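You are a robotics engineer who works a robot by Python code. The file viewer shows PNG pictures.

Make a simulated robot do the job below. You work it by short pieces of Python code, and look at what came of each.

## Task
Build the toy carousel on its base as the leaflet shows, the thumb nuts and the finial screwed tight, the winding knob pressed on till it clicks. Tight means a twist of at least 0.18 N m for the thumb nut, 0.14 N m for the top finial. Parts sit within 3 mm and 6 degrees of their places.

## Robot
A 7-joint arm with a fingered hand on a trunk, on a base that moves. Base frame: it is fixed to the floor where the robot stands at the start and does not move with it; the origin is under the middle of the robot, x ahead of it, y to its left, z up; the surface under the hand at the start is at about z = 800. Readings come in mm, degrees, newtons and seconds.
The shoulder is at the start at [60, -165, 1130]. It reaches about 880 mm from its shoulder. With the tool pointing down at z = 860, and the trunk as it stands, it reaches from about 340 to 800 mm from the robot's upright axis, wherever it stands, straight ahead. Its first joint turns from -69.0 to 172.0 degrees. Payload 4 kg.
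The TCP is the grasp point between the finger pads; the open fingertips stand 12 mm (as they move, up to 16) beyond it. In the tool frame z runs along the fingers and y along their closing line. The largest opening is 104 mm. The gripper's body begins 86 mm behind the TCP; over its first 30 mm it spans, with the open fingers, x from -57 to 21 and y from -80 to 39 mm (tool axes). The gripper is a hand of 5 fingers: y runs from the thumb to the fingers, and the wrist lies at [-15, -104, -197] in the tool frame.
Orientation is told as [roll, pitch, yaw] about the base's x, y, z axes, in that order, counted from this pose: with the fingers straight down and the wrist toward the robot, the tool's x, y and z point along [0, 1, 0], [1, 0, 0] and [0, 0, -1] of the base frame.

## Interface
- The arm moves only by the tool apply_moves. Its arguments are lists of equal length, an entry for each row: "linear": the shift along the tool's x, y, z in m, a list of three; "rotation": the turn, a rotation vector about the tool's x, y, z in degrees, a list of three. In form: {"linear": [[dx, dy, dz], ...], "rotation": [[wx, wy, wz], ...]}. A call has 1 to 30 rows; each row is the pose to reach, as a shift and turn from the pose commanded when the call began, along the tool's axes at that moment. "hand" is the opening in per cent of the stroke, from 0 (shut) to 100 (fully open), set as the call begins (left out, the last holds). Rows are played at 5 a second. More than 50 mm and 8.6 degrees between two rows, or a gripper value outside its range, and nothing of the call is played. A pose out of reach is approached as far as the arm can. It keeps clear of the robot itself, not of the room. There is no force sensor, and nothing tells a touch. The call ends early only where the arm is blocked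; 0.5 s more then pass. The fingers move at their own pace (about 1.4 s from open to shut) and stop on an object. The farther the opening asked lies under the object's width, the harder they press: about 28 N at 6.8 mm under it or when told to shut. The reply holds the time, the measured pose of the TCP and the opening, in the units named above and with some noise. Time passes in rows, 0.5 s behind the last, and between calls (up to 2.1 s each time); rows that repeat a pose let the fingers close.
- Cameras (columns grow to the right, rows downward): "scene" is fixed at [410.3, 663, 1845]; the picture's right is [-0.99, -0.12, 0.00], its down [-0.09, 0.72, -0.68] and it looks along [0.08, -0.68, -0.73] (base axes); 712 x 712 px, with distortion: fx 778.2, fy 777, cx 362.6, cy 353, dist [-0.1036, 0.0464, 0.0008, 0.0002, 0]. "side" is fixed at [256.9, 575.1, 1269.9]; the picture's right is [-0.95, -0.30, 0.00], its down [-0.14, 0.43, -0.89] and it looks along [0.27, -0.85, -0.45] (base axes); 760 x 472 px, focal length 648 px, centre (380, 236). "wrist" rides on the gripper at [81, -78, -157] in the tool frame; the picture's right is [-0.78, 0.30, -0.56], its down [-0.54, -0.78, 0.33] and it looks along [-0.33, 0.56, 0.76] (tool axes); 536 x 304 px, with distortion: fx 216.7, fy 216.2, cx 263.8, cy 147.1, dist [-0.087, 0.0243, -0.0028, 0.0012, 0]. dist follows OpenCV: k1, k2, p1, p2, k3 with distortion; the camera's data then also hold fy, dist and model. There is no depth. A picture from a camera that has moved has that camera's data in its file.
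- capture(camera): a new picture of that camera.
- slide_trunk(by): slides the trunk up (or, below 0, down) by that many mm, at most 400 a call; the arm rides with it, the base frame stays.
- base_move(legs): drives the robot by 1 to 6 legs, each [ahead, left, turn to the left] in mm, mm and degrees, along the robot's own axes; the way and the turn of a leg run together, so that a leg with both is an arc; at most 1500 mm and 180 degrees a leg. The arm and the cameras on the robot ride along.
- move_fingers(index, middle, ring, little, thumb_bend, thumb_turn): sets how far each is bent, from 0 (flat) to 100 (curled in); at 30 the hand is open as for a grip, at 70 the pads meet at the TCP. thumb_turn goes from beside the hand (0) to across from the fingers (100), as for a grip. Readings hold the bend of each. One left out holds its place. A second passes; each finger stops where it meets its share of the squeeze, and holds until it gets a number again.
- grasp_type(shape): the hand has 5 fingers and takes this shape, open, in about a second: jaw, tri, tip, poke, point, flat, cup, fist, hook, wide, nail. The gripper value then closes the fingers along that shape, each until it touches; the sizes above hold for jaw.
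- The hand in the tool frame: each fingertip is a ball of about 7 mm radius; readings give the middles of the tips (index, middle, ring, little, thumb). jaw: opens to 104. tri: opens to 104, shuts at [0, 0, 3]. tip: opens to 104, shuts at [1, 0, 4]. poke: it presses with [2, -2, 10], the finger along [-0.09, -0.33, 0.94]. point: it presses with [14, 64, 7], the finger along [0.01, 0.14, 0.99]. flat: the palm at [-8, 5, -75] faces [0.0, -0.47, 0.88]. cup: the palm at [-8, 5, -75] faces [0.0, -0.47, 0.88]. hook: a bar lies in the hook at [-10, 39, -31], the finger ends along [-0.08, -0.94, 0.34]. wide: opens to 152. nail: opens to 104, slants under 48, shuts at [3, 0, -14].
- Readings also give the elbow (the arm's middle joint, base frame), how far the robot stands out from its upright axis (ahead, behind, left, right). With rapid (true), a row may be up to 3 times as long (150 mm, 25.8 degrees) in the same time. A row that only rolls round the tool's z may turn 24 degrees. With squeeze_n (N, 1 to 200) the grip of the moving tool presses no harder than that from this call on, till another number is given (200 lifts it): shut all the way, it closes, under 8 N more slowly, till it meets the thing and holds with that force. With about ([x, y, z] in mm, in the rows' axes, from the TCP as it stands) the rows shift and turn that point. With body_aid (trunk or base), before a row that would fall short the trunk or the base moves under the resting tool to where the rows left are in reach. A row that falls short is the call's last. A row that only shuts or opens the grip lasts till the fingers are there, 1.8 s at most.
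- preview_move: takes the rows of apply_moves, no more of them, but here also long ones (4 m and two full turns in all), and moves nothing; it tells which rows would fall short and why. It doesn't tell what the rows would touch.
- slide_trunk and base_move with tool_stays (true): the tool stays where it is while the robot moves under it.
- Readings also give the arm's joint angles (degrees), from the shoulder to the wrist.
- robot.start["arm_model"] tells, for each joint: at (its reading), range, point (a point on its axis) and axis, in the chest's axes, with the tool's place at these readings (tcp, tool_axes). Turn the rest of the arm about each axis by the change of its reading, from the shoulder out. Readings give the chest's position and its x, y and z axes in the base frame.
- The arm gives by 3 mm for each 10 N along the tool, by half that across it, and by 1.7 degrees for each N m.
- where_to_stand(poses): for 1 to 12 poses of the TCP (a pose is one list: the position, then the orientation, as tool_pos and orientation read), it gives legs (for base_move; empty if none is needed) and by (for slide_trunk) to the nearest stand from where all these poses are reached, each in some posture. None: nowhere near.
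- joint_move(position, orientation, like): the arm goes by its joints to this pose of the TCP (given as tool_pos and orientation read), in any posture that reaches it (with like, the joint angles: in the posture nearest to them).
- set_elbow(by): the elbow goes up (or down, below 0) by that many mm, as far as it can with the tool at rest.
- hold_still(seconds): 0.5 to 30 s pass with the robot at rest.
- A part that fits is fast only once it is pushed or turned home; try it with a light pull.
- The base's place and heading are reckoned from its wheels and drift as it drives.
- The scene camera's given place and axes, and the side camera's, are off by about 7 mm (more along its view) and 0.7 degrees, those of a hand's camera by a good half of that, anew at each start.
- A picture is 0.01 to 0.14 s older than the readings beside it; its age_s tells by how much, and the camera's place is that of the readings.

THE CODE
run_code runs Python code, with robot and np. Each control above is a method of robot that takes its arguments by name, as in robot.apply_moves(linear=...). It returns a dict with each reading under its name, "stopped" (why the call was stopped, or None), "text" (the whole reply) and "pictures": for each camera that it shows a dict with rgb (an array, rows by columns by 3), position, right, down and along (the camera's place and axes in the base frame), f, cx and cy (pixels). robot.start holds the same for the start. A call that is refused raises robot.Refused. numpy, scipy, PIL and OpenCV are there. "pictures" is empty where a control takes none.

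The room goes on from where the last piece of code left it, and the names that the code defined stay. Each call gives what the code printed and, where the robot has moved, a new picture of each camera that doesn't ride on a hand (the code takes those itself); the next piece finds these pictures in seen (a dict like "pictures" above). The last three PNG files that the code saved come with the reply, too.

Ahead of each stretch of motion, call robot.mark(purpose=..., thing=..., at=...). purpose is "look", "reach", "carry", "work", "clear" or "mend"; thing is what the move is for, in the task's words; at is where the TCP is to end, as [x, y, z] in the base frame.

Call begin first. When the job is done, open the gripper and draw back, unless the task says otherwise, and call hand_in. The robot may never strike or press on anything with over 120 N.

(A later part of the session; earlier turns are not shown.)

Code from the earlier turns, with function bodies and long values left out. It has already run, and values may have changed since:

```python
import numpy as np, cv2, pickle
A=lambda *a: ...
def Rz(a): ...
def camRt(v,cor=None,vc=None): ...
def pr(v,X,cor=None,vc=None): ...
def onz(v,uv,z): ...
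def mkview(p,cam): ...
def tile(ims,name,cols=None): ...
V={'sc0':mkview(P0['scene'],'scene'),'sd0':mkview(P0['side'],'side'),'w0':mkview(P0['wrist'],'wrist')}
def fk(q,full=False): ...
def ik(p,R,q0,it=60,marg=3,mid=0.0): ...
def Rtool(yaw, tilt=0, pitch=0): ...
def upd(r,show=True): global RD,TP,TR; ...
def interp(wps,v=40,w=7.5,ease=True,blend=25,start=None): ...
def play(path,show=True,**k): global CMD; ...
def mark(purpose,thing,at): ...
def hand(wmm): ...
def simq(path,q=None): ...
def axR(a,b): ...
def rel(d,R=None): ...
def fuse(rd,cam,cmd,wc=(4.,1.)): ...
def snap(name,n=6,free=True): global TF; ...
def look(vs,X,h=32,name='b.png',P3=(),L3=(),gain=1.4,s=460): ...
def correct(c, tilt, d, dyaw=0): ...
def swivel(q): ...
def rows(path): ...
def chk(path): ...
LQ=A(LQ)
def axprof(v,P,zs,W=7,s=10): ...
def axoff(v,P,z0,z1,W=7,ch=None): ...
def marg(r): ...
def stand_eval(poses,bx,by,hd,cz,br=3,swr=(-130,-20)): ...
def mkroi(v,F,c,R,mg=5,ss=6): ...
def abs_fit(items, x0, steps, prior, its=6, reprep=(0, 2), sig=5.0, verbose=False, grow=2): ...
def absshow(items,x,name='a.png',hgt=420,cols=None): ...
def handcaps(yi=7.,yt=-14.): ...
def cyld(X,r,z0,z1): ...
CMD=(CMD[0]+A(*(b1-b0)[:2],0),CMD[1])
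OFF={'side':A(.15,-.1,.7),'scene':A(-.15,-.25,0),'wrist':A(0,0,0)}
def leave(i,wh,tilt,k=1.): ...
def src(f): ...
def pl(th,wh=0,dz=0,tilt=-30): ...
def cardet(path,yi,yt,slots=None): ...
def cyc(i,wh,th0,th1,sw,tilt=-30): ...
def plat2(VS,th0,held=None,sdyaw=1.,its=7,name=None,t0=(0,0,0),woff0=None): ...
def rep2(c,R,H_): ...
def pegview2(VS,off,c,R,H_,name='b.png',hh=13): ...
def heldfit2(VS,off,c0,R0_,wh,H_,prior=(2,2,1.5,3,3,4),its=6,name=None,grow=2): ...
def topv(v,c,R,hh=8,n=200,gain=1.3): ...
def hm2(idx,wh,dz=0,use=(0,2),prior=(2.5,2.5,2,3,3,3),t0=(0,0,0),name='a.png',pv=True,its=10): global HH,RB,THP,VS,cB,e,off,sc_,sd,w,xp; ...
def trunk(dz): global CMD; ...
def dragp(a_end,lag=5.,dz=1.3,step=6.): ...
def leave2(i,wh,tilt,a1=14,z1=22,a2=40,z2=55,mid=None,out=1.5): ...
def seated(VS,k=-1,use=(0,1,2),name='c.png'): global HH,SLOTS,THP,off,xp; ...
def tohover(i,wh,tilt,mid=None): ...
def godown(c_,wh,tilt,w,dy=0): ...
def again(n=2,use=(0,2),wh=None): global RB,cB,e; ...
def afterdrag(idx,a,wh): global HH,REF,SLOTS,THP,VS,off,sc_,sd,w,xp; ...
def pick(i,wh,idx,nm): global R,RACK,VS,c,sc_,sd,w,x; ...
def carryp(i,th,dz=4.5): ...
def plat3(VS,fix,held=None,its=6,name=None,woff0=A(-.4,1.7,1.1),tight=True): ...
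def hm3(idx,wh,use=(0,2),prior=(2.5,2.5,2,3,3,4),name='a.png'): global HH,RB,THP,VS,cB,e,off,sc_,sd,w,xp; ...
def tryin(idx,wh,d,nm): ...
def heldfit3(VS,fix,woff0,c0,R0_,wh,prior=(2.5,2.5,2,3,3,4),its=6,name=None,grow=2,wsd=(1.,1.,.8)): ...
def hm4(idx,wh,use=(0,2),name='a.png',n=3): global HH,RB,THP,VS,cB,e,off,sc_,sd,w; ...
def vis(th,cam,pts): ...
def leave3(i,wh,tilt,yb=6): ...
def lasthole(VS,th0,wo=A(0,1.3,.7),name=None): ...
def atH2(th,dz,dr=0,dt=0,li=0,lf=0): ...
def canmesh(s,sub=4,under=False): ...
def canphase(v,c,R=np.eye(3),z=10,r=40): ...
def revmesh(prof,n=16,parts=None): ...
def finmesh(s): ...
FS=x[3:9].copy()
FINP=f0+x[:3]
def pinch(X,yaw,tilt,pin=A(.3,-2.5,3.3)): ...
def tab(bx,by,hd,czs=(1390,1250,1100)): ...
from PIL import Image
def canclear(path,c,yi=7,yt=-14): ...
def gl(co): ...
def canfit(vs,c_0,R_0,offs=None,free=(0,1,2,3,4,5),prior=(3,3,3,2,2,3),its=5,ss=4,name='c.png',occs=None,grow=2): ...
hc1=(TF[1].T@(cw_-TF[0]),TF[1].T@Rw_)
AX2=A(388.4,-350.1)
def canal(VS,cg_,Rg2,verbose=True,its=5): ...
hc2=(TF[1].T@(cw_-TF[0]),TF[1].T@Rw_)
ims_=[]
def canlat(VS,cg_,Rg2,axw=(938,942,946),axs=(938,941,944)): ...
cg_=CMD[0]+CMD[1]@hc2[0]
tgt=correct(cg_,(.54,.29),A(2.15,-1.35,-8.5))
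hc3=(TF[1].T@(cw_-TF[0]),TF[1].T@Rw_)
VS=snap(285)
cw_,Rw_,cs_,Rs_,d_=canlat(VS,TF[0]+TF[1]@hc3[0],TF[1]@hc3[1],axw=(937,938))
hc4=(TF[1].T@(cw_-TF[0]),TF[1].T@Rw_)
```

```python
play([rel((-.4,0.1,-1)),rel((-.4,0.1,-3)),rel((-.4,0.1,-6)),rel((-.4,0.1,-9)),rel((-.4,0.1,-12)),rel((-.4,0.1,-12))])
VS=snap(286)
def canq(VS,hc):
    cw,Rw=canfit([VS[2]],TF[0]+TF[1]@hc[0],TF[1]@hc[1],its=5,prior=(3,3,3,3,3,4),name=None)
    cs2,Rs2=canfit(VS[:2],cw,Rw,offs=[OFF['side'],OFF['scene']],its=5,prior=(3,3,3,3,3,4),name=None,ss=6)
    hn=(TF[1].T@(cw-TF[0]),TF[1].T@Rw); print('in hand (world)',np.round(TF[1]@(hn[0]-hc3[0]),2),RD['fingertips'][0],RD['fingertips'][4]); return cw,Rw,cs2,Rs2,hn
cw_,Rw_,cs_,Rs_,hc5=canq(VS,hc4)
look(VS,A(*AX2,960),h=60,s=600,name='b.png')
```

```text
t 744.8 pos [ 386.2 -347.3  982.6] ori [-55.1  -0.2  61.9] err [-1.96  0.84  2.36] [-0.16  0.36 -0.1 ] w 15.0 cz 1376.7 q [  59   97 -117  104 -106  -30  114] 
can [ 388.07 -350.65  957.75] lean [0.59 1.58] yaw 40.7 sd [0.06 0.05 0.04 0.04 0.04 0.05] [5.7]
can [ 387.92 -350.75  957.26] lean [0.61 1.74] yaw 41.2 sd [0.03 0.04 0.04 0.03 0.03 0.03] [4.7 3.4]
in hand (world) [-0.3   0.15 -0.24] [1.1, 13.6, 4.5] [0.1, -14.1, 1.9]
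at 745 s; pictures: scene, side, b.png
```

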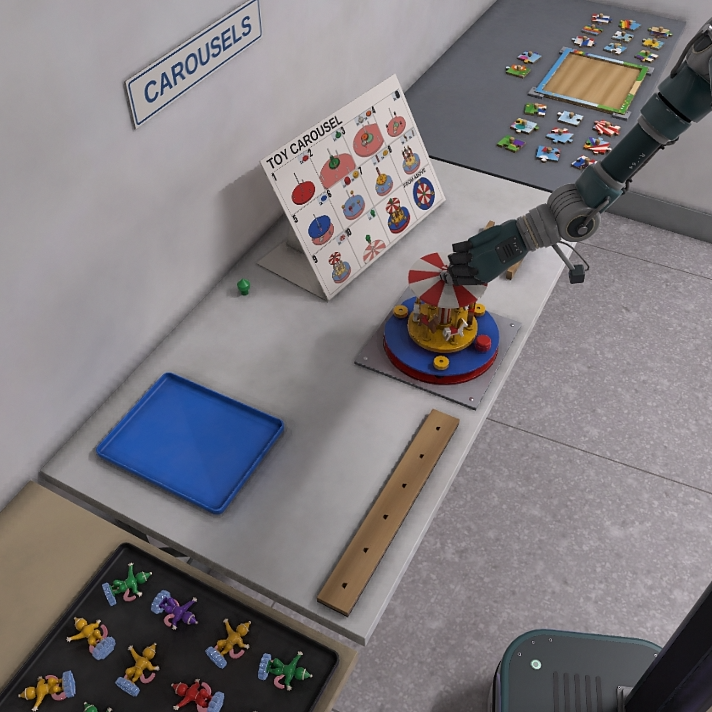

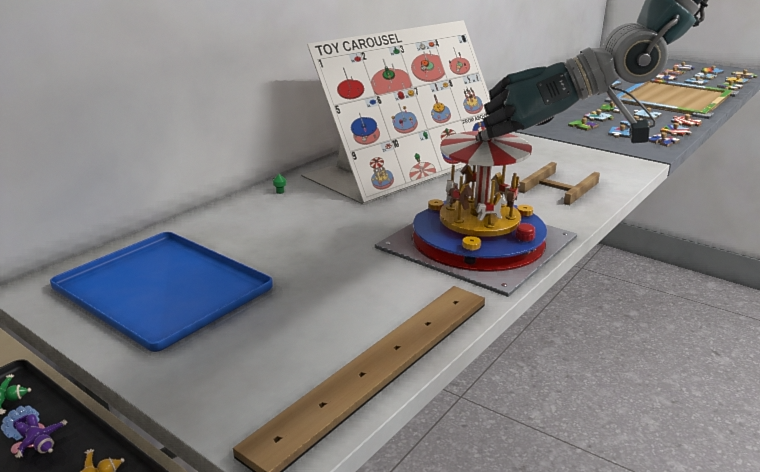

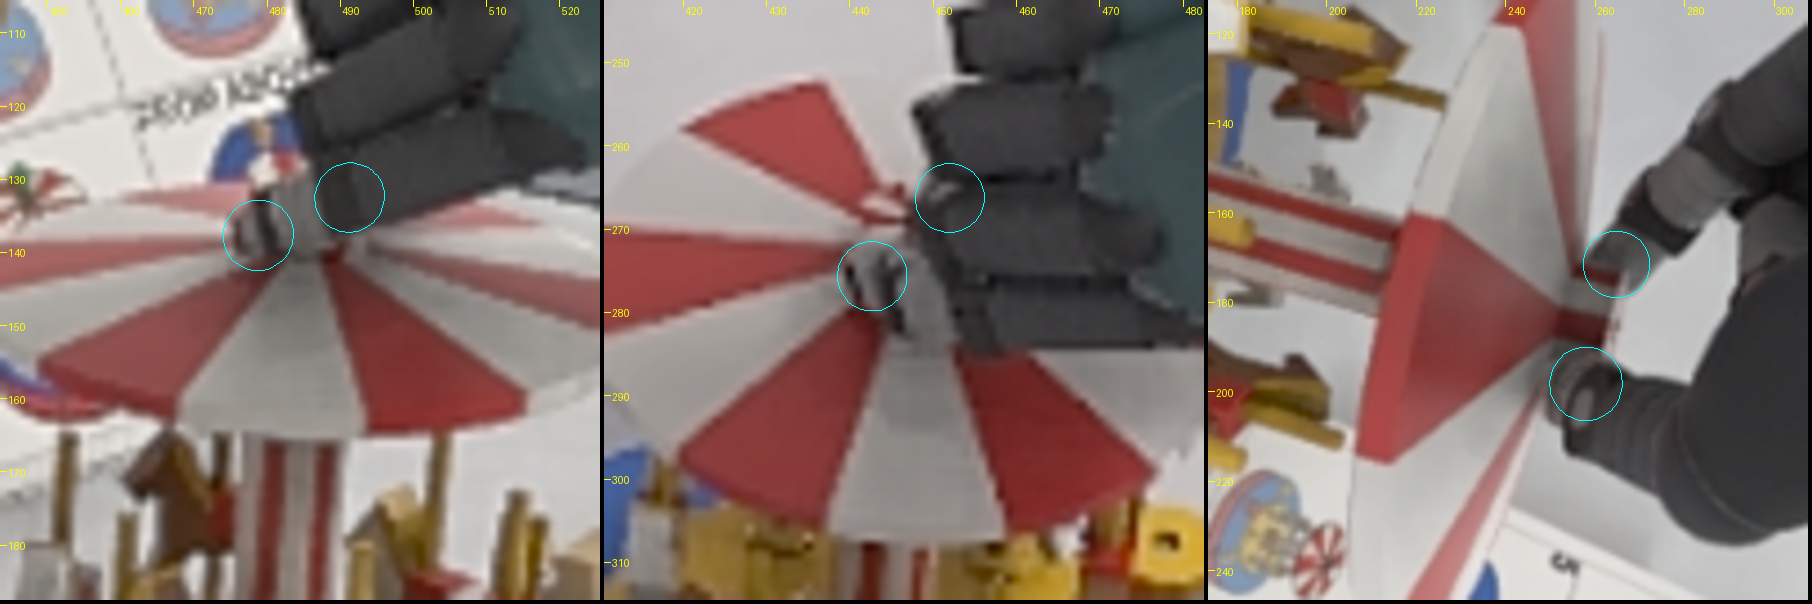

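```python
play([rel((-.15,-.5,-1)),rel((-.15,-.5,-3)),rel((-.15,-.5,-6)),rel((-.15,-.5,-9)),rel((-.15,-.5,-12)),rel((-.15,-.5,-12))])
VS=snap(287)
cw_,Rw_,cs_,Rs_,hc6=canq(VS,hc5)
look(VS,A(*AX2,960),h=60,s=600,name='b.png')
```

```text
t 746.1 pos [ 385.2 -347.1  970.7] ori [-55.1  -0.2  61.9] err [-2.81  1.54  2.46] [-0.16  0.36 -0.1 ] w 15.0 cz 1376.7 q [  58   95 -118  102 -105  -32  112] 
can [ 388.22 -350.61  945.77] lean [-0.06  1.3 ] yaw 40.0 sd [0.07 0.04 0.04 0.03 0.03 0.04] [5.8]
can [ 388.17 -351.04  945.36] lean [-0.03  1.09] yaw 40.1 sd [0.02 0.06 0.04 0.03 0.03 0.03] [5.1 3.6]
in hand (world) [ 0.29  0.48 -0.49] [1.1, 13.6, 4.5] [0.1, -14.1, 1.9]
at 746 s; pictures: scene, side, b.png
```

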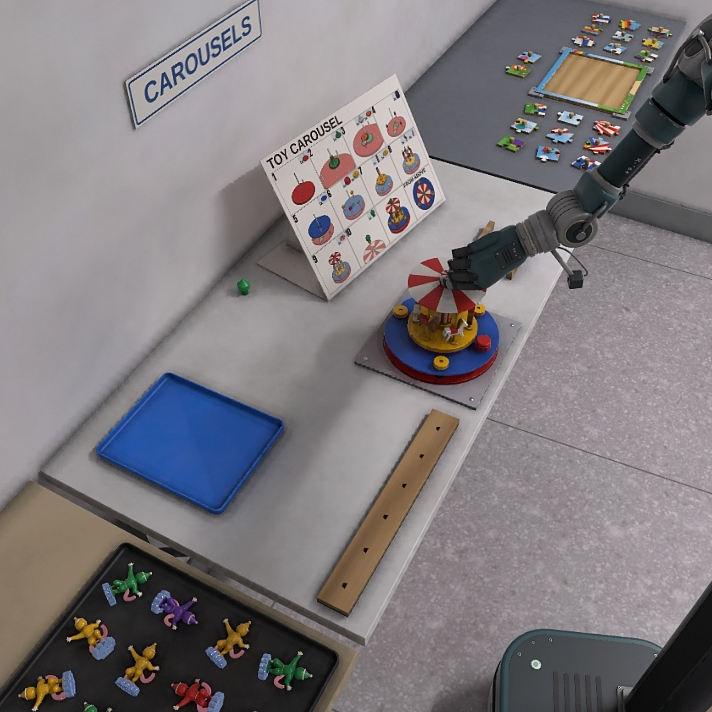

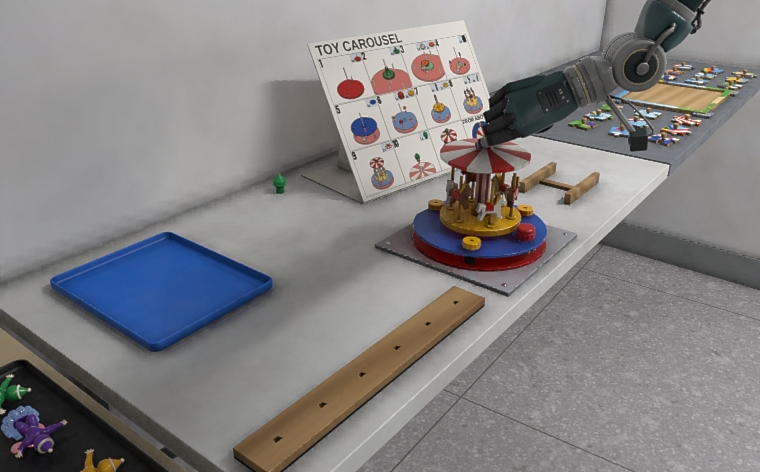

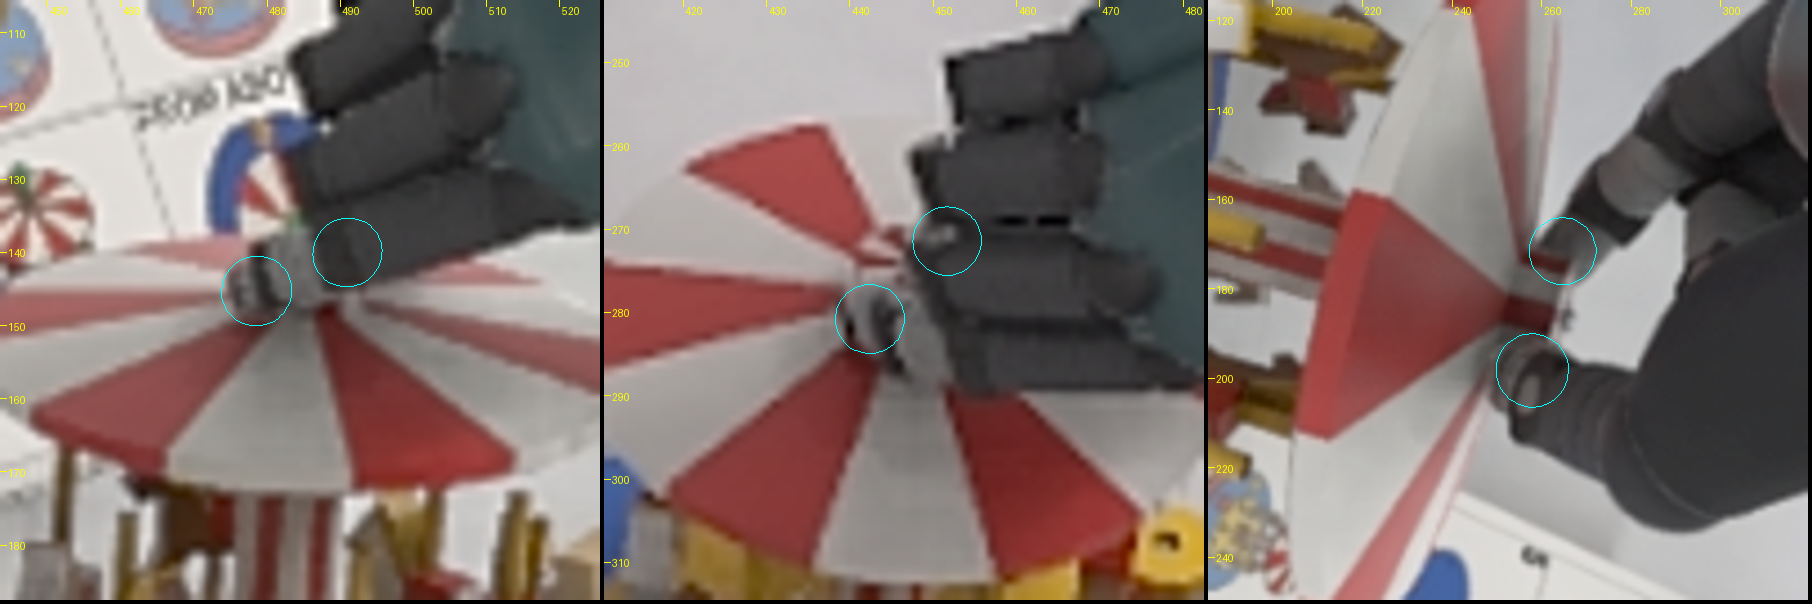

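```python
play([rel((0,-.2,z_)) for z_ in (-3,-6,-9,-11,-11.8,-11.8)])
VS=snap(288)
cw_,Rw_,cs_,Rs_,hc7=canq(VS,hc6)
look(VS,A(*AX2,950),h=60,s=600,name='b.png')
```

```text
t 747.3 pos [ 385.4 -348.1  959.6] ori [-55.4  -0.4  62. ] err [-2.61  0.74  3.16] [-0.12 -0.   -0.  ] w 15.4 cz 1375.9 q [  57   93 -119  100 -104  -34  112] 
can [ 388.82 -350.61  934.93] lean [0.   0.68] yaw 40.4 sd [0.07 0.04 0.04 0.04 0.03 0.05] [5.9]
can [ 388.09 -351.02  935.61] lean [0.13 0.34] yaw 40.4 sd [0.03 0.06 0.04 0.03 0.03 0.04] [5.  3.6]
in hand (world) [0.71 0.87 0.02] [1.1, 13.6, 4.5] [0.1, -14.1, 1.9]
at 747 s; pictures: scene, side, b.png
```

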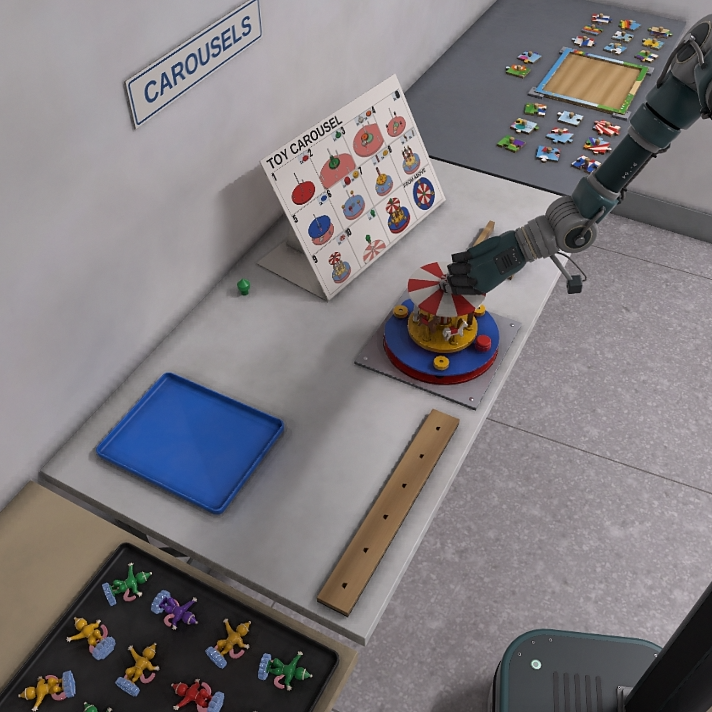

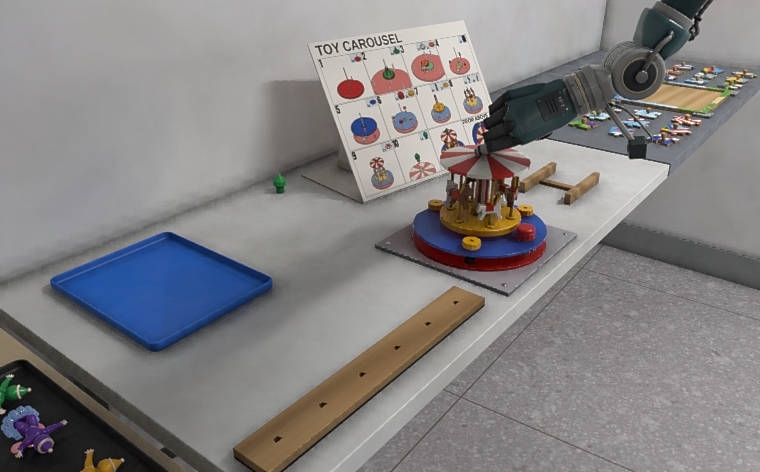

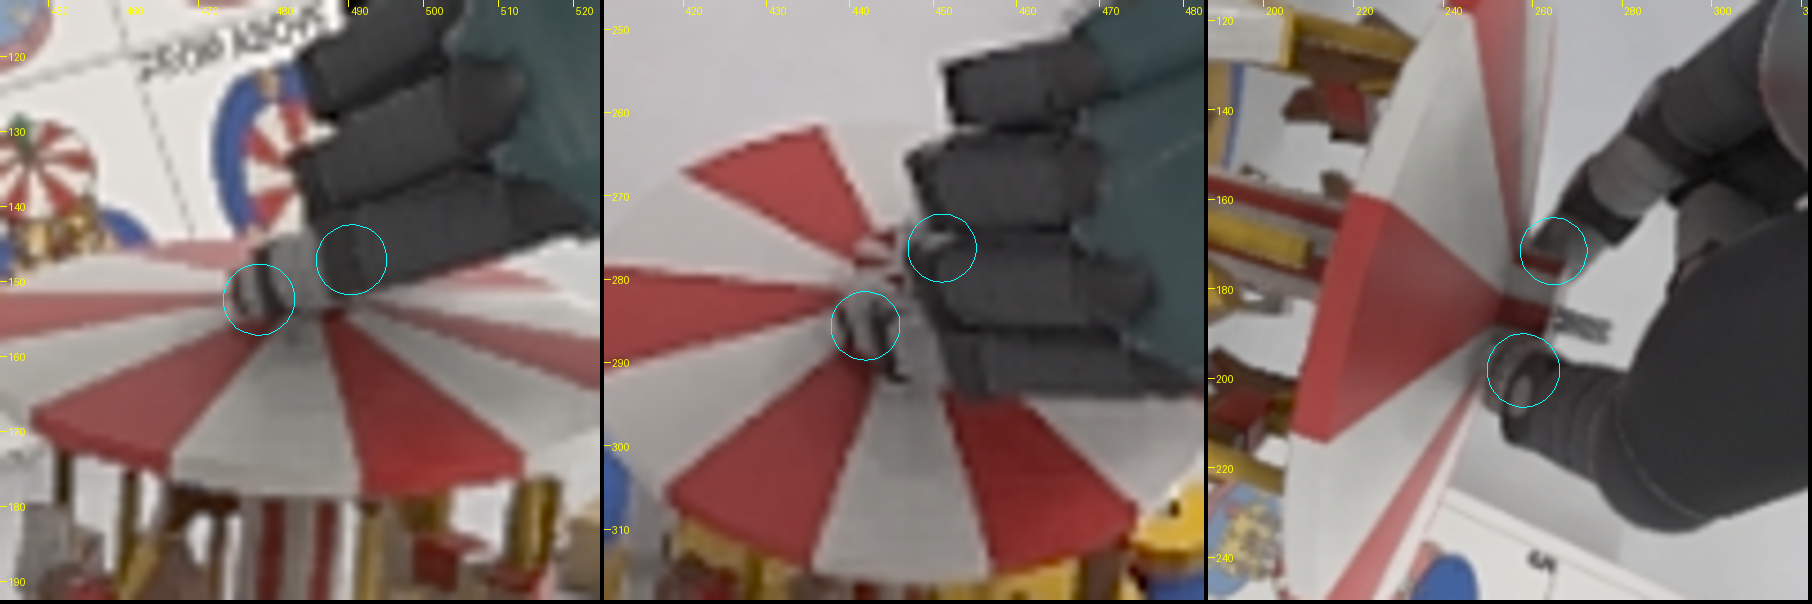

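```python
print('swivel now',swivel(A(RD['joint angles'])))
def tab2(bx,by,hd):
    o=[]
    for cz in (1390,1320,1250):
        o.append('%d fin '%cz+' '.join('%d'%stand_eval([(FINP+A(0,0,24),Rtool(y))],bx,by,hd,cz,swr=(-150,-10))[0][0] for y in (-60,-40,-20,0)))
    for cz in (1390,1320):
        o.append('%d screw '%cz+' '.join('%d'%stand_eval([(A(*AX2,985),Rtool(y))],bx,by,hd,cz,swr=(-150,10))[0][0] for y in range(100,-141,-20)))
    print((bx,by,hd),' | '.join(o))
for s_ in [(-2,118,0),(60,118,0),(100,118,0),(150,118,0),(100,60,0),(60,40,0),(40,0,0),(120,118,-15),(150,150,-20),(120,80,15),(160,140,0)]:
    tab2(*s_)
```

```text
swivel now -143
(-2, 118, 0) 1390 fin -99 -99 -99 -99 | 1320 fin -99 -99 -99 -99 | 1250 fin -99 -99 -99 -99 | 1390 screw 34 40 48 47 46 41 35 32 32 35 30 19 10 | 1320 screw 31 37 42 42 42 34 28 25 25 28 23 17 9
(60, 118, 0) 1390 fin -99 -99 -99 -99 | 1320 fin -99 -99 -99 -99 | 1250 fin -99 -99 -99 -99 | 1390 screw 36 41 36 38 39 34 28 25 24 26 28 18 8 | 1320 screw 33 29 32 34 35 28 21 18 17 19 20 15 6
(100, 118, 0) 1390 fin -99 -99 -99 -99 | 1320 fin -99 -99 -99 -99 | 1250 fin -99 -99 -99 -99 | 1390 screw 35 31 31 33 36 31 25 21 19 21 25 17 7 | 1320 screw 22 24 27 29 32 24 18 14 12 13 12 10 5
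(150, 118, 0) 1390 fin -99 -99 -99 -99 | 1320 fin -99 -99 -99 -99 | 1250 fin 59 51 48 -99 | 1390 screw 23 24 26 30 32 28 22 17 15 16 19 18 7 | 1320 screw 16 18 21 25 28 21 15 10 7 8 11 5 4
(100, 60, 0) 1390 fin -99 -99 -99 -99 | 1320 fin -99 -99 -99 -99 | 1250 fin 56 52 48 -99 | 1390 screw 34 31 32 33 28 22 16 13 13 15 19 9 0 | 1320 screw 24 26 28 28 21 14 9 5 5 7 12 7 -3
(60, 40, 0) 1390 fin -99 -99 -99 -99 | 1320 fin -99 -99 -99 -99 | 1250 fin -99 -99 -99 -99 | 1390 screw 43 40 37 35 28 22 18 15 15 18 18 8 -1 | 1320 screw 35 33 33 29 21 15 10 7 8 11 16 6 -4
(40, 0, 0) 1390 fin -99 -99 -99 -99 | 1320 fin -99 -99 -99 -99 | 1250 fin -99 -99 -99 -99 | 1390 screw 45 44 38 31 25 19 15 14 15 19 13 3 0 | 1320 screw 41 38 32 25 18 12 7 6 7 11 12 1 0
(120, 118, -15) 1390 fin -99 -99 -99 -99 | 1320 fin -99 -99 -99 -99 | 1250 fin -99 -99 -99 -99 | 1390 screw 37 43 50 46 38 31 26 22 21 23 26 16 7 | 1320 screw 34 40 47 40 32 25 19 15 14 16 20 16 4
(150, 150, -20) 1390 fin -99 -99 -99 -99 | 1320 fin -99 -99 -99 -99 | 1250 fin -99 -99 -99 -99 | 1390 screw 36 40 47 51 43 36 29 25 23 25 28 19 10 | 1320 screw 30 37 43 45 37 29 23 18 16 18 22 18 9
(120, 80, 15) 1390 fin -99 -99 -99 -99 | 1320 fin 53 47 45 -99 | 1250 fin 59 52 46 52 | 1390 screw 16 18 21 25 30 25 19 14 12 12 15 14 6 | 1320 screw 9 13 17 22 24 18 11 6 4 4 8 3 -1
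(160, 140, 0) 1390 fin -99 -99 -99 -99 | 1320 fin -99 -99 -99 -99 | 1250 fin 59 54 54 -99 | 1390 screw 21 23 25 28 32 32 25 20 18 18 20 16 10 | 1320 screw 14 17 20 24 27 25 18 13 10 10 13 6 5
at 747 s; pictures: none, as the robot has not moved
```

```python
print('packing table corner',onz(VS[1],A(358,655),800),onz(VS[1],A(338,711),800),'main corner',onz(VS[1],A(366,640),801),'leaflet foot',onz(VS[1],A(256,263),801),onz(VS[1],A(290,240),850))
def tricaps(op):
    C_=handcaps(7+op/2,-8-op/2)[:,:4]; M_=C_[handcaps(7+op/2,-8-op/2)[:,4]==0].copy(); C_[:len(M_),0]+=5; M_[:,0]-=12
    ex_=[np.r_[a_+t_*(b_-a_),ra+t_*(rb-ra)] for a_,ra,b_,rb in ((A(-15,-10,-105),36,A(-15,-60,-150),38),(A(-15,-60,-150),38,A(-15,-104,-197),58),(A(81,-78,-157),28,A(20,-90,-180),15)) for t_ in np.linspace(0,1,8)]
    return np.vstack([C_,M_,ex_])
uu_,vv_=np.meshgrid(np.linspace(0,1,50),np.linspace(0,1,50)); LPTS=(LQ[0]+uu_.reshape(-1,1)*(LQ[1]-LQ[0])+vv_.reshape(-1,1)*(LQ[3]-LQ[0]))
from scipy.spatial import cKDTree
LTREE=cKDTree(LPTS)
def leafclear(path,op=50,els=None):
    C_=tricaps(op); out=[]
    for i_,(p_,R_) in enumerate(path):
        X_=C_[:,:3]@R_.T+p_; r_2=C_[:,3]
        if els is not None:
            w_=p_+R_@A(-15,-104,-197); X_=np.vstack([X_,w_+np.linspace(0,1,10)[:,None]*(els[i_]-w_)]); r_2=np.r_[r_2,np.full(10,55)]
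        out.append(round(float((LTREE.query(X_)[0]-r_2).min())))
    return out
def topclear(path,op=50,C_=None):
    C_=tricaps(op) if C_ is None else C_; out=[]
    for p_,R_ in path:
        P_=C_[:,:3]@R_.T+p_-A(*AX2,935.5); r_2=np.hypot(P_[:,0],P_[:,1]); zt_=np.interp(r_2,[12,68],[15,4.8]); dc=np.where(r_2<68,(P_[:,2]-zt_)*.984,np.hypot(r_2-68,np.maximum(P_[:,2]-4.8,0)))
        out.append(round(float((np.minimum.reduce([dc,cyld(P_,12,0,25),cyld(P_,3,0,38)])-C_[:,3]).min()),1))
    return out
def simat(path,q,c_):
    out=[]
    for p_,R_ in path:
        q,e_=ik(p_-c_,R_,q,it=20,marg=0); out.append((q,e_,c_+fk(q,True)[2][3]))
    return out
for yw in (-25,-35,-45,-60):
    print(yw,leafclear([(FINP+A(0,0,z_),Rtool(yw)) for z_ in (24,45,65,100,140)]))
YF=-40
wA=[(CMD[0]+A(-6,3,26),CMD[1]),(A(420,-335,1025),Rtool(35,-35)),(A(618,-360,1005),Rtool(YF))]
pA=interp(wA,v=36); rA=simq(pA); print(len(pA),marg(rA),swivel(rA[-1][0]),np.round(rA[-1][2]))
print(topclear(pA,C_=np.vstack([handcaps(31,-31)[:,:4],A(81,-78,-157,28)]))); print(leafclear(pA,104,[x_[2] for x_ in rA]))
cB_=A(RD['chest position'])+A(152,0,-140)
pB=interp([(A(781,-436,862),Rtool(YF)),(FINP+A(0,0,24),Rtool(YF))],start=(A(770,-360,865),Rtool(YF)),v=20); rB=simat(pB,rA[-1][0],cB_); print(marg(rB),swivel(rB[-1][0]),leafclear(pB,60,[x_[2] for x_ in rB]))
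print(leafclear([(A(618+d2,-360,1005),Rtool(YF)) for d2 in (0,50,100,152)]+[(A(770,-360,z_),Rtool(YF)) for z_ in (970,920,865)],104))
```

```text
packing table corner [463.88 250.23 800.  ] [480.   327.89 800.  ] main corner [455.66 228.21 801.  ] leaflet foot [ 777.42 -531.56  801.  ] [ 707.35 -554.52  850.  ]
-25 [18, 21, 22, 17, 17]
-35 [30, 29, 25, 22, 19]
-45 [38, 33, 30, 25, 20]
-60 [45, 40, 35, 27, 18]
18 (array([108,  48,  29,  29,  58,  59,  59]), np.float64(0.04), array([ 56,  59, -68,  70,  44, -56,  62])) -87 [ 217. -331. 1276.]
[13.6, 19.3, 20.3, 25.2, 32.9, 42.1, 43.1, 48.6, 58.1, 65.2, 65.7, 70.3, 78.6, 90.0, 103.5, 118.8, 135.3, 143.9]
[285, 291, 285, 279, 273, 267, 249, 231, 213, 196, 179, 162, 146, 131, 116, 103, 90, 84]
(array([112,  76,  79,  43, 111,  60, 111]), np.float64(0.01), array([ 56,  53, -67,  45,  53, -42,  44])) -87 [77, 64, 51, 38, 32, 34, 35]
[84, 74, 88, 89, 83, 80, 83]
at 747 s; pictures: none, as the robot has not moved
```

```python
YF=-48
mark('clear','canopy',CMD[0]+A(-6,3,26))
play([rel((0,0,.5))]*2+[rel((0,0,1.5))],hand=hand(46))
print(RD['fingertips'])
wA=[(CMD[0]+A(-6,3,26),CMD[1]),(A(420,-335,1025),Rtool(35,-35)),(A(618,-360,1005),Rtool(YF))]
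pA=interp(wA,v=36); rA=simq(pA); print(len(pA),marg(rA)); chk(pA)
mark('reach','top finial',FINP+A(0,0,24))
play(pA); print(RD['elbow'])
VS=snap(289)
cs_,Rs_=canfit(VS[:2],cs_,Rs_,offs=[OFF['side'],OFF['scene']],its=5,prior=(3,3,3,3,3,4),name='c.png',ss=6)
look(VS,A(*AX2,915),h=110,s=640,name='b.png')
```

```text
t 749.8 pos [ 384.6 -346.4  959.8] ori [-55.   -0.1  61.9] err [-3.41  2.44  1.86] [-0.2   0.49 -0.1 ] w 46.1 cz 1375.7 q [  57   94 -119  101 -104  -34  112] 
[[-0.6, 30.0, 4.3], [-9.6, -3.2, -48.3], [-24.8, -8.3, -55.7], [-36.1, -8.5, -61.9], [0.0, -31.3, 2.9]]
19 (array([107,  48,  29,  29,  58,  54,  58]), np.float64(0.04), array([ 56,  57, -67,  69,  40, -61,  70]))
t 754.9 pos [ 615.1 -358.7 1005.7] ori [ -0.4   0.  -48.1] err [-2.9  1.3  0.7] [-0.27  0.3  -0.1 ] w 46.1 cz 1372.0 q [ 49  57 -54  72  35 -66  67] 
[216.8, -321.7, 1250.4]
can [ 387.83 -351.27  935.75] lean [-0.03  0.16] yaw 40.3 sd [0.01 0.03 0.02 0.02 0.02 0.02] [4.6 3. ]
at 755 s; pictures: scene, side, c.png, b.png
```

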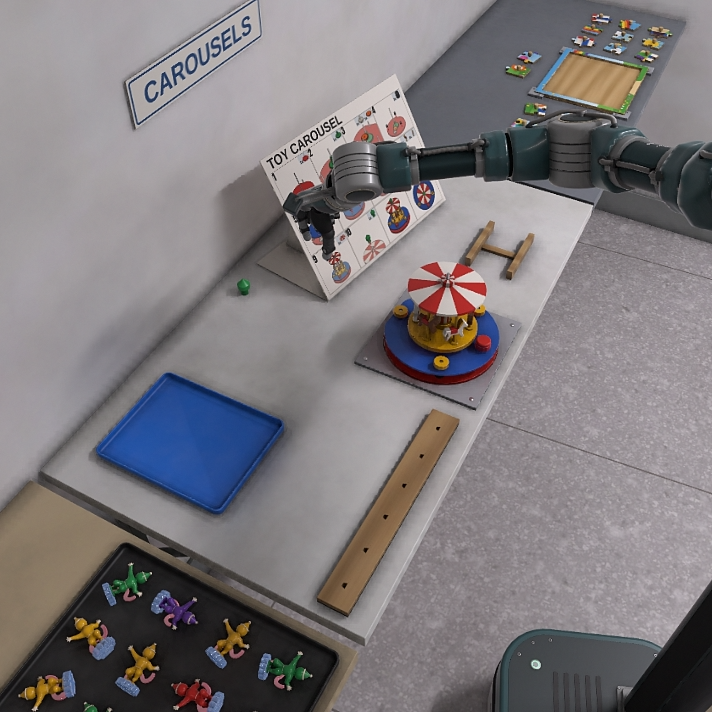

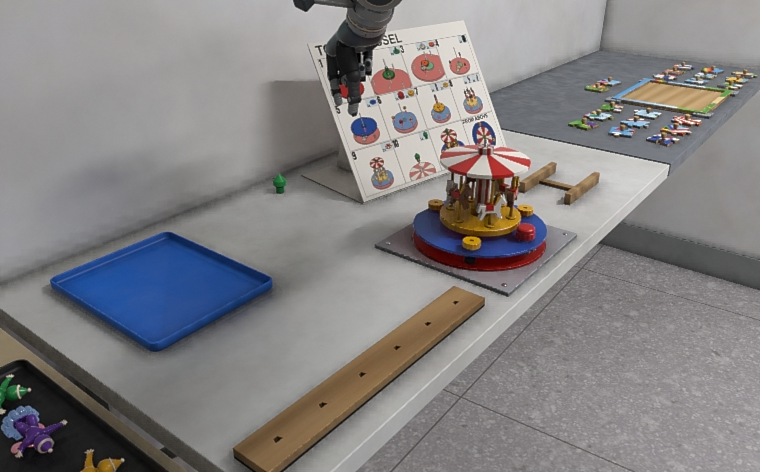

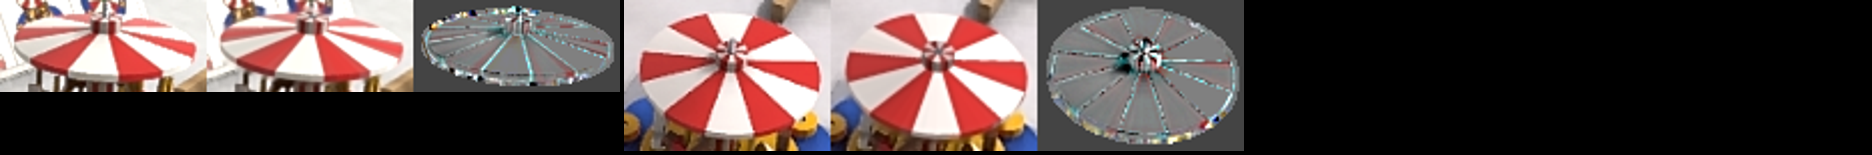

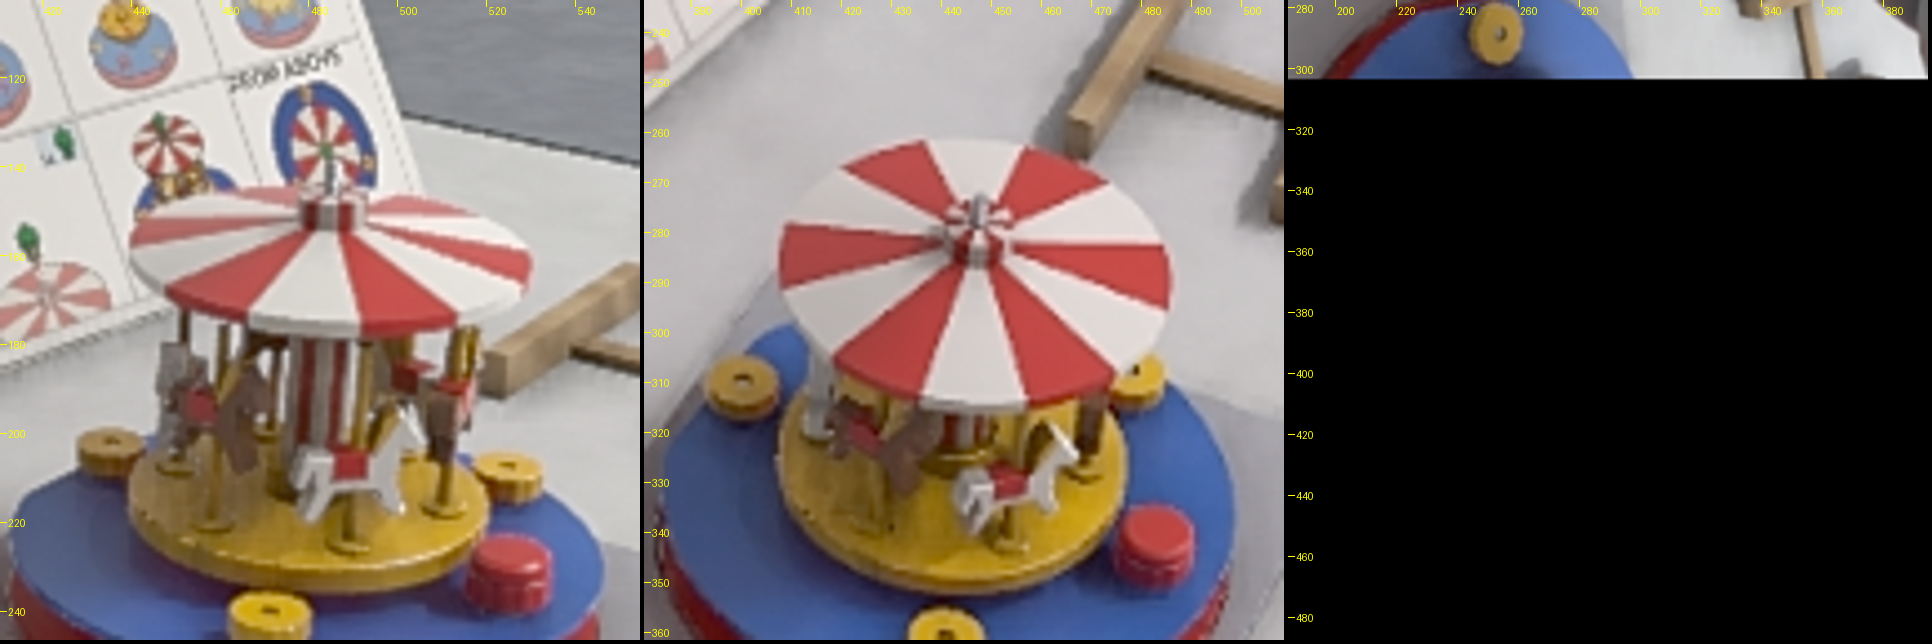

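```python
b0=A(RD['robot x, y, heading']); tp0=TP.copy()
r_b=robot.base_move(legs=[[152,0,0]]); print(r_b['stopped'],r_b['robot x, y, heading'])
b1=A(r_b['robot x, y, heading']); Qz=Rz(b1[2]-b0[2]); CMD=(A(b1[0],b1[1],0)+Qz@(CMD[0]-A(b0[0],b0[1],0)),Qz@CMD[1]); upd(r_b)
assert not r_b['stopped']
print(leafclear([CMD],104))
upd(robot.grasp_type(shape='tri'))
trunk(-132)
print(RD['fingertips'],RD['chest position'],RD['elbow'])
VS=snap(290)
look(VS,FINP+A(0,0,20),h=90,s=620,name='b.png',L3=[(FINP,FINP+A(0,0,36.6))])
```

```text
None [149.6, 119.4, 0.2]
t 757.1 pos [ 769.5 -356.  1006.1] ori [ -0.4   0.  -48. ] err [-4.65 -2.53  1.1 ] [-0.27  0.3  -0.5 ] w 46.1 cz 1371.7 q [ 49  57 -54  72  35 -66  67] 
[97]
t 758.0 pos [ 769.5 -356.2 1006.1] ori [ -0.4   0.  -48. ] err [-4.65 -2.73  1.1 ] [-0.27  0.3  -0.5 ] w 92.3 cz 1371.7 q [ 49  57 -54  72  35 -66  67] 
t 760.2 pos [ 769.7 -357.4  874.6] ori [ -0.4   0.  -48. ] err [-4.45 -3.93  1.6 ] [-0.27  0.3  -0.5 ] w 95.5 cz 1240.2 q [ 49  57 -54  72  36 -66  67] 
[[9.6, 58.7, 3.3], [-8.8, 58.6, 3.9], [-24.8, -8.3, -55.7], [-36.1, -8.5, -61.9], [-0.2, -60.3, 0.9]] [155.1, 115.1, 1240.2] [372.0, -321.2, 1117.9]
at 764 s; pictures: scene, side, b.png
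```

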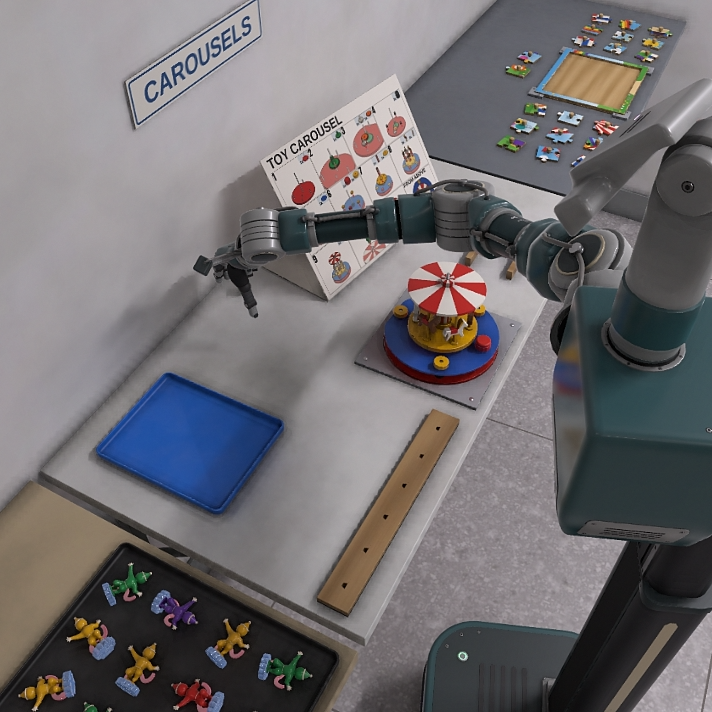

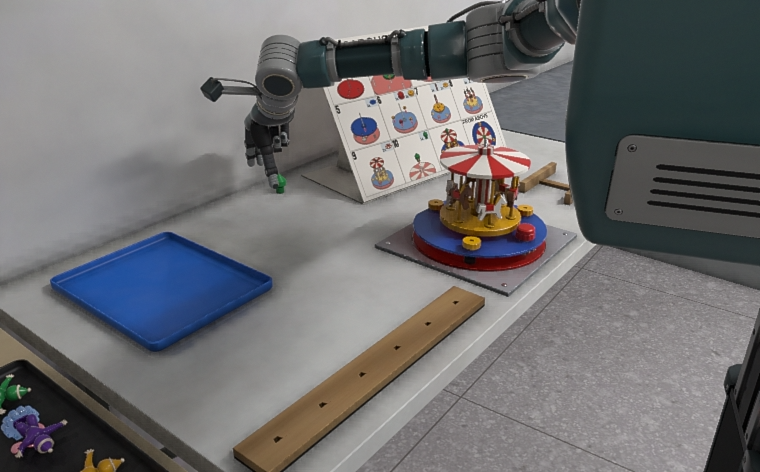

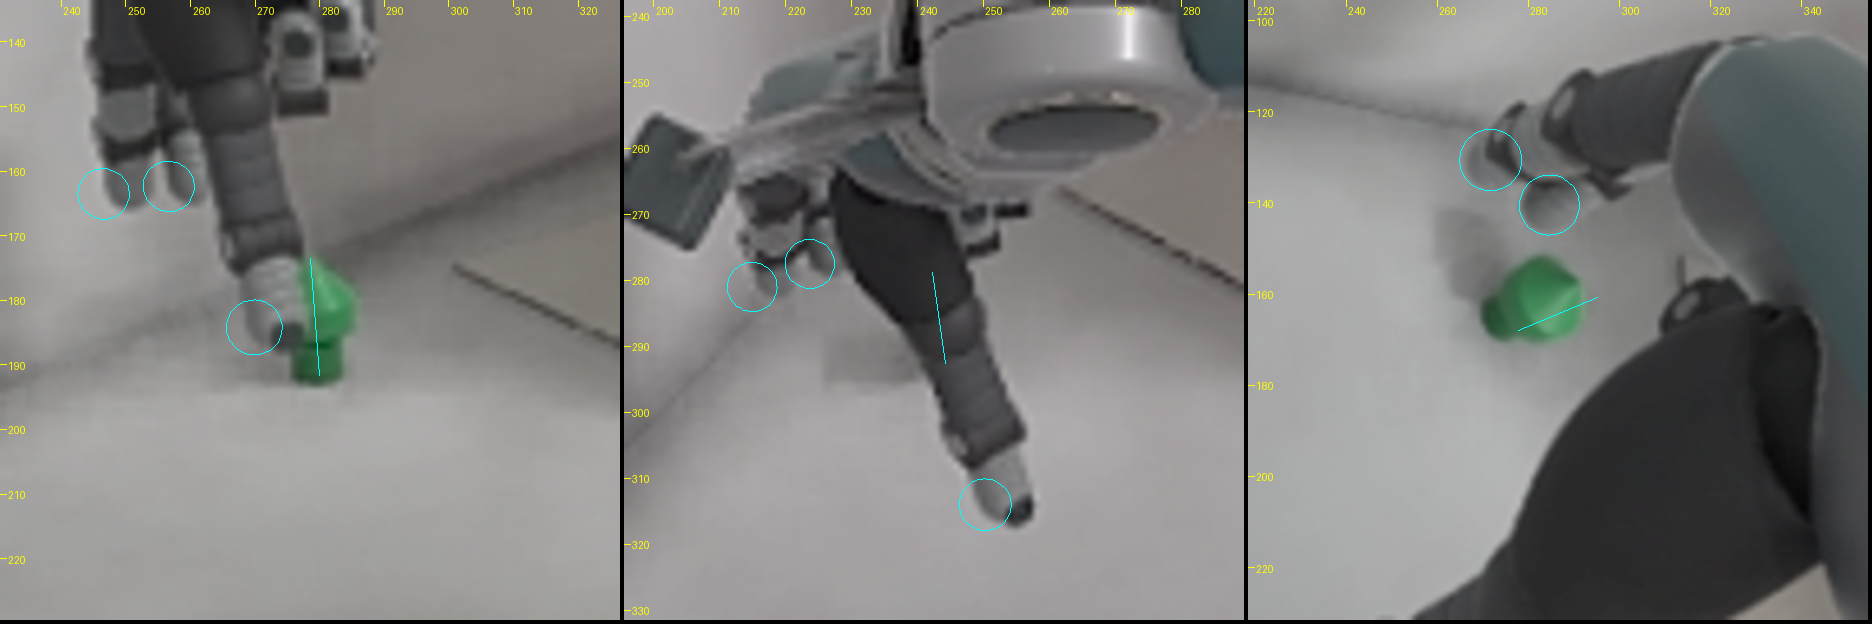

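```python
for f_ in (upd,fuse,mkview,camRt,pr,rows,play): print(f_.__name__,sorted(gl(f_.__code__)))
CMD=(A(772.5,-358.0,873.0),Rtool(-47.9))
VS=snap(290)
FFIN=finmesh(FS)
def finfit(vs,c_0,R_0=np.eye(3),offs=None,free=(0,1,2,3,4),prior=(5,5,5,3,3),its=6,ss=6,name='c.png',occs=None,grow=2,verbose=True):
    its_=[]
    for i_,v_ in enumerate(vs):
        o_=A(0,0,0) if offs is None else offs[i_]
        fn=(lambda o_:(lambda x_:(FFIN,c_0+x_[:3]+o_,axR(-x_[4],x_[3])@R_0)))(o_)
        ro=mkroi(v_,*fn(np.zeros(5)),mg=7,ss=ss)
        its_.append((ro,fn,list(free),occs[i_] if occs else occG))
    x_,sd_,rm=abs_fit(its_,np.zeros(5),A(.3,.3,.3,.6,.6),A(prior),its=its,grow=grow)
    if name: absshow(its_,x_,name)
    R_=its_[0][1](x_)[2]; c_=c_0+x_[:3]
    if verbose: print('fin',np.round(c_,2),'lean',np.round(np.degrees(R_[:2,2]),2),'sd',np.round(sd_,2),np.round(rm,1))
    return c_,R_
def occG(ro):
    im_=ro.im; grey=(np.hypot(im_[...,1]-127.5,im_[...,2]-127.5)<6)&(im_[...,0]<75)
    return cv2.dilate(cv2.erode(grey.astype(np.uint8),np.ones((2,2))),np.ones((4,4)))>0
w_=VS[2]; g0=onz(w_,A(283,160.5),822)-A(0,0,21); print(g0)
cf_,Rf_=finfit([w_],g0,prior=(5,5,.3,.2,.2),its=7)
print(TF[0],cf_-FINP)
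```

```text
upd ['A', 'CMD', 'LOG', 'RD', 'Rot', 'T', 'TP', 'TR', 'append', 'as_rotvec', 'astype', 'degrees', 'from_matrix', 'int', 'items', 'np', 'o2R', 'print', 'round', 'str']
fuse ['MR', 'MT', 'Rot', 'T', 'as_matrix', 'from_matrix', 'len', 'mean']
mkview ['array', 'c_', 'dict', 'float', 'get', 'np', 'orth', 'zeros']
camRt ['CAL', 'get', 'rv']
pr ['PP', 'asarray', 'c_', 'camRt', 'float', 'ndim', 'np', 'reshape']
rows ['A', 'CMD', 'Rot', 'T', 'append', 'as_rotvec', 'degrees', 'dict', 'from_matrix', 'linalg', 'norm', 'np', 'tolist', 'zeros']
play ['A', 'CMD', 'apply_moves', 'len', 'range', 'robot', 'rows', 'upd']
[ 786.04 -437.89  801.  ]
fin [ 785.17 -437.7   801.18] lean [-0.14 -0.07] sd [0.08 0.25 0.25 0.18 0.17] [3.]
[ 770.94 -357.49  873.38] [4.46 2.31 0.08]
at 768 s; pictures: c.png
```

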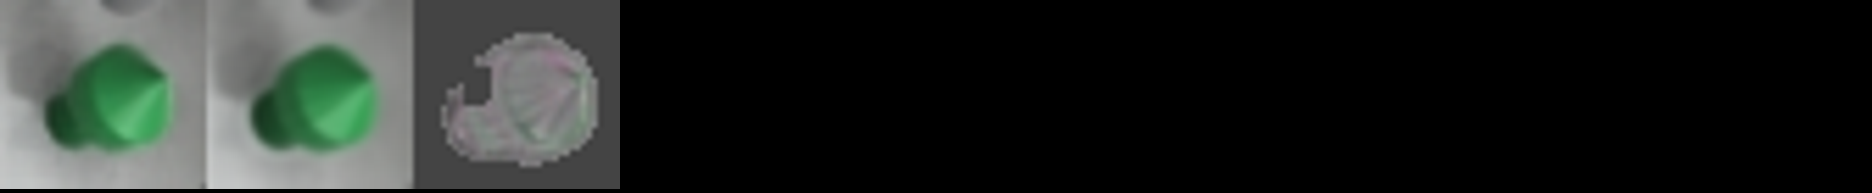

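```python
DOFF=cf_-FINP; DOFF[2]=0
gF=cf_+A(0,0,23.6)+(CMD[0]-TF[0]); Rg3=CMD[1].copy()
path=interp([(gF+A(-1,6,32),Rg3),(gF,Rg3)],v=22,blend=14); print([np.round(p_-gF) for p_,_ in path]); print(leafclear([(p_-DOFF,R_) for p_,R_ in path],70)); chk(path)
play(path+[path[-1]],hand=hand(46))
print(RD['fingertips'])
VS=snap(291)
cf_,Rf_=finfit([VS[2]],cf_,prior=(3,3,1,.2,.2),its=6)
print('tool frame',TF[1].T@(cf_-TF[0]))
look(VS,cf_+A(0,0,20),h=50,s=600,name='b.png')
```

```text
[array([-12.,  70.,  46.]), array([-9., 49., 42.]), array([-5., 27., 37.]), array([-1.,  6., 32.]), array([-0.,  2., 11.]), array([0., 0., 0.])]
[72, 60, 49, 37, 38, 40]
t 772.3 pos [ 783.6 -438.   824.8] ori [ -0.4   0.  -48. ] err [-3.13  0.21  0.4 ] [-0.27  0.3  -0.1 ] w 45.7 cz 1240.2 q [ 51  50 -52  46  39 -50  52] 
[[9.1, 30.6, 4.0], [-9.1, 30.4, 3.9], [-24.5, -6.7, -54.5], [-36.1, -8.5, -61.9], [-0.3, -31.3, 3.0]]
fin [ 784.95 -436.71  802.1 ] lean [ 0.23 -0.08] sd [0.08 0.13 0.2  0.16 0.16] [3.]
tool frame [ 1.04 -1.17 22.47]
at 772 s; pictures: scene, side, c.png, b.png
```

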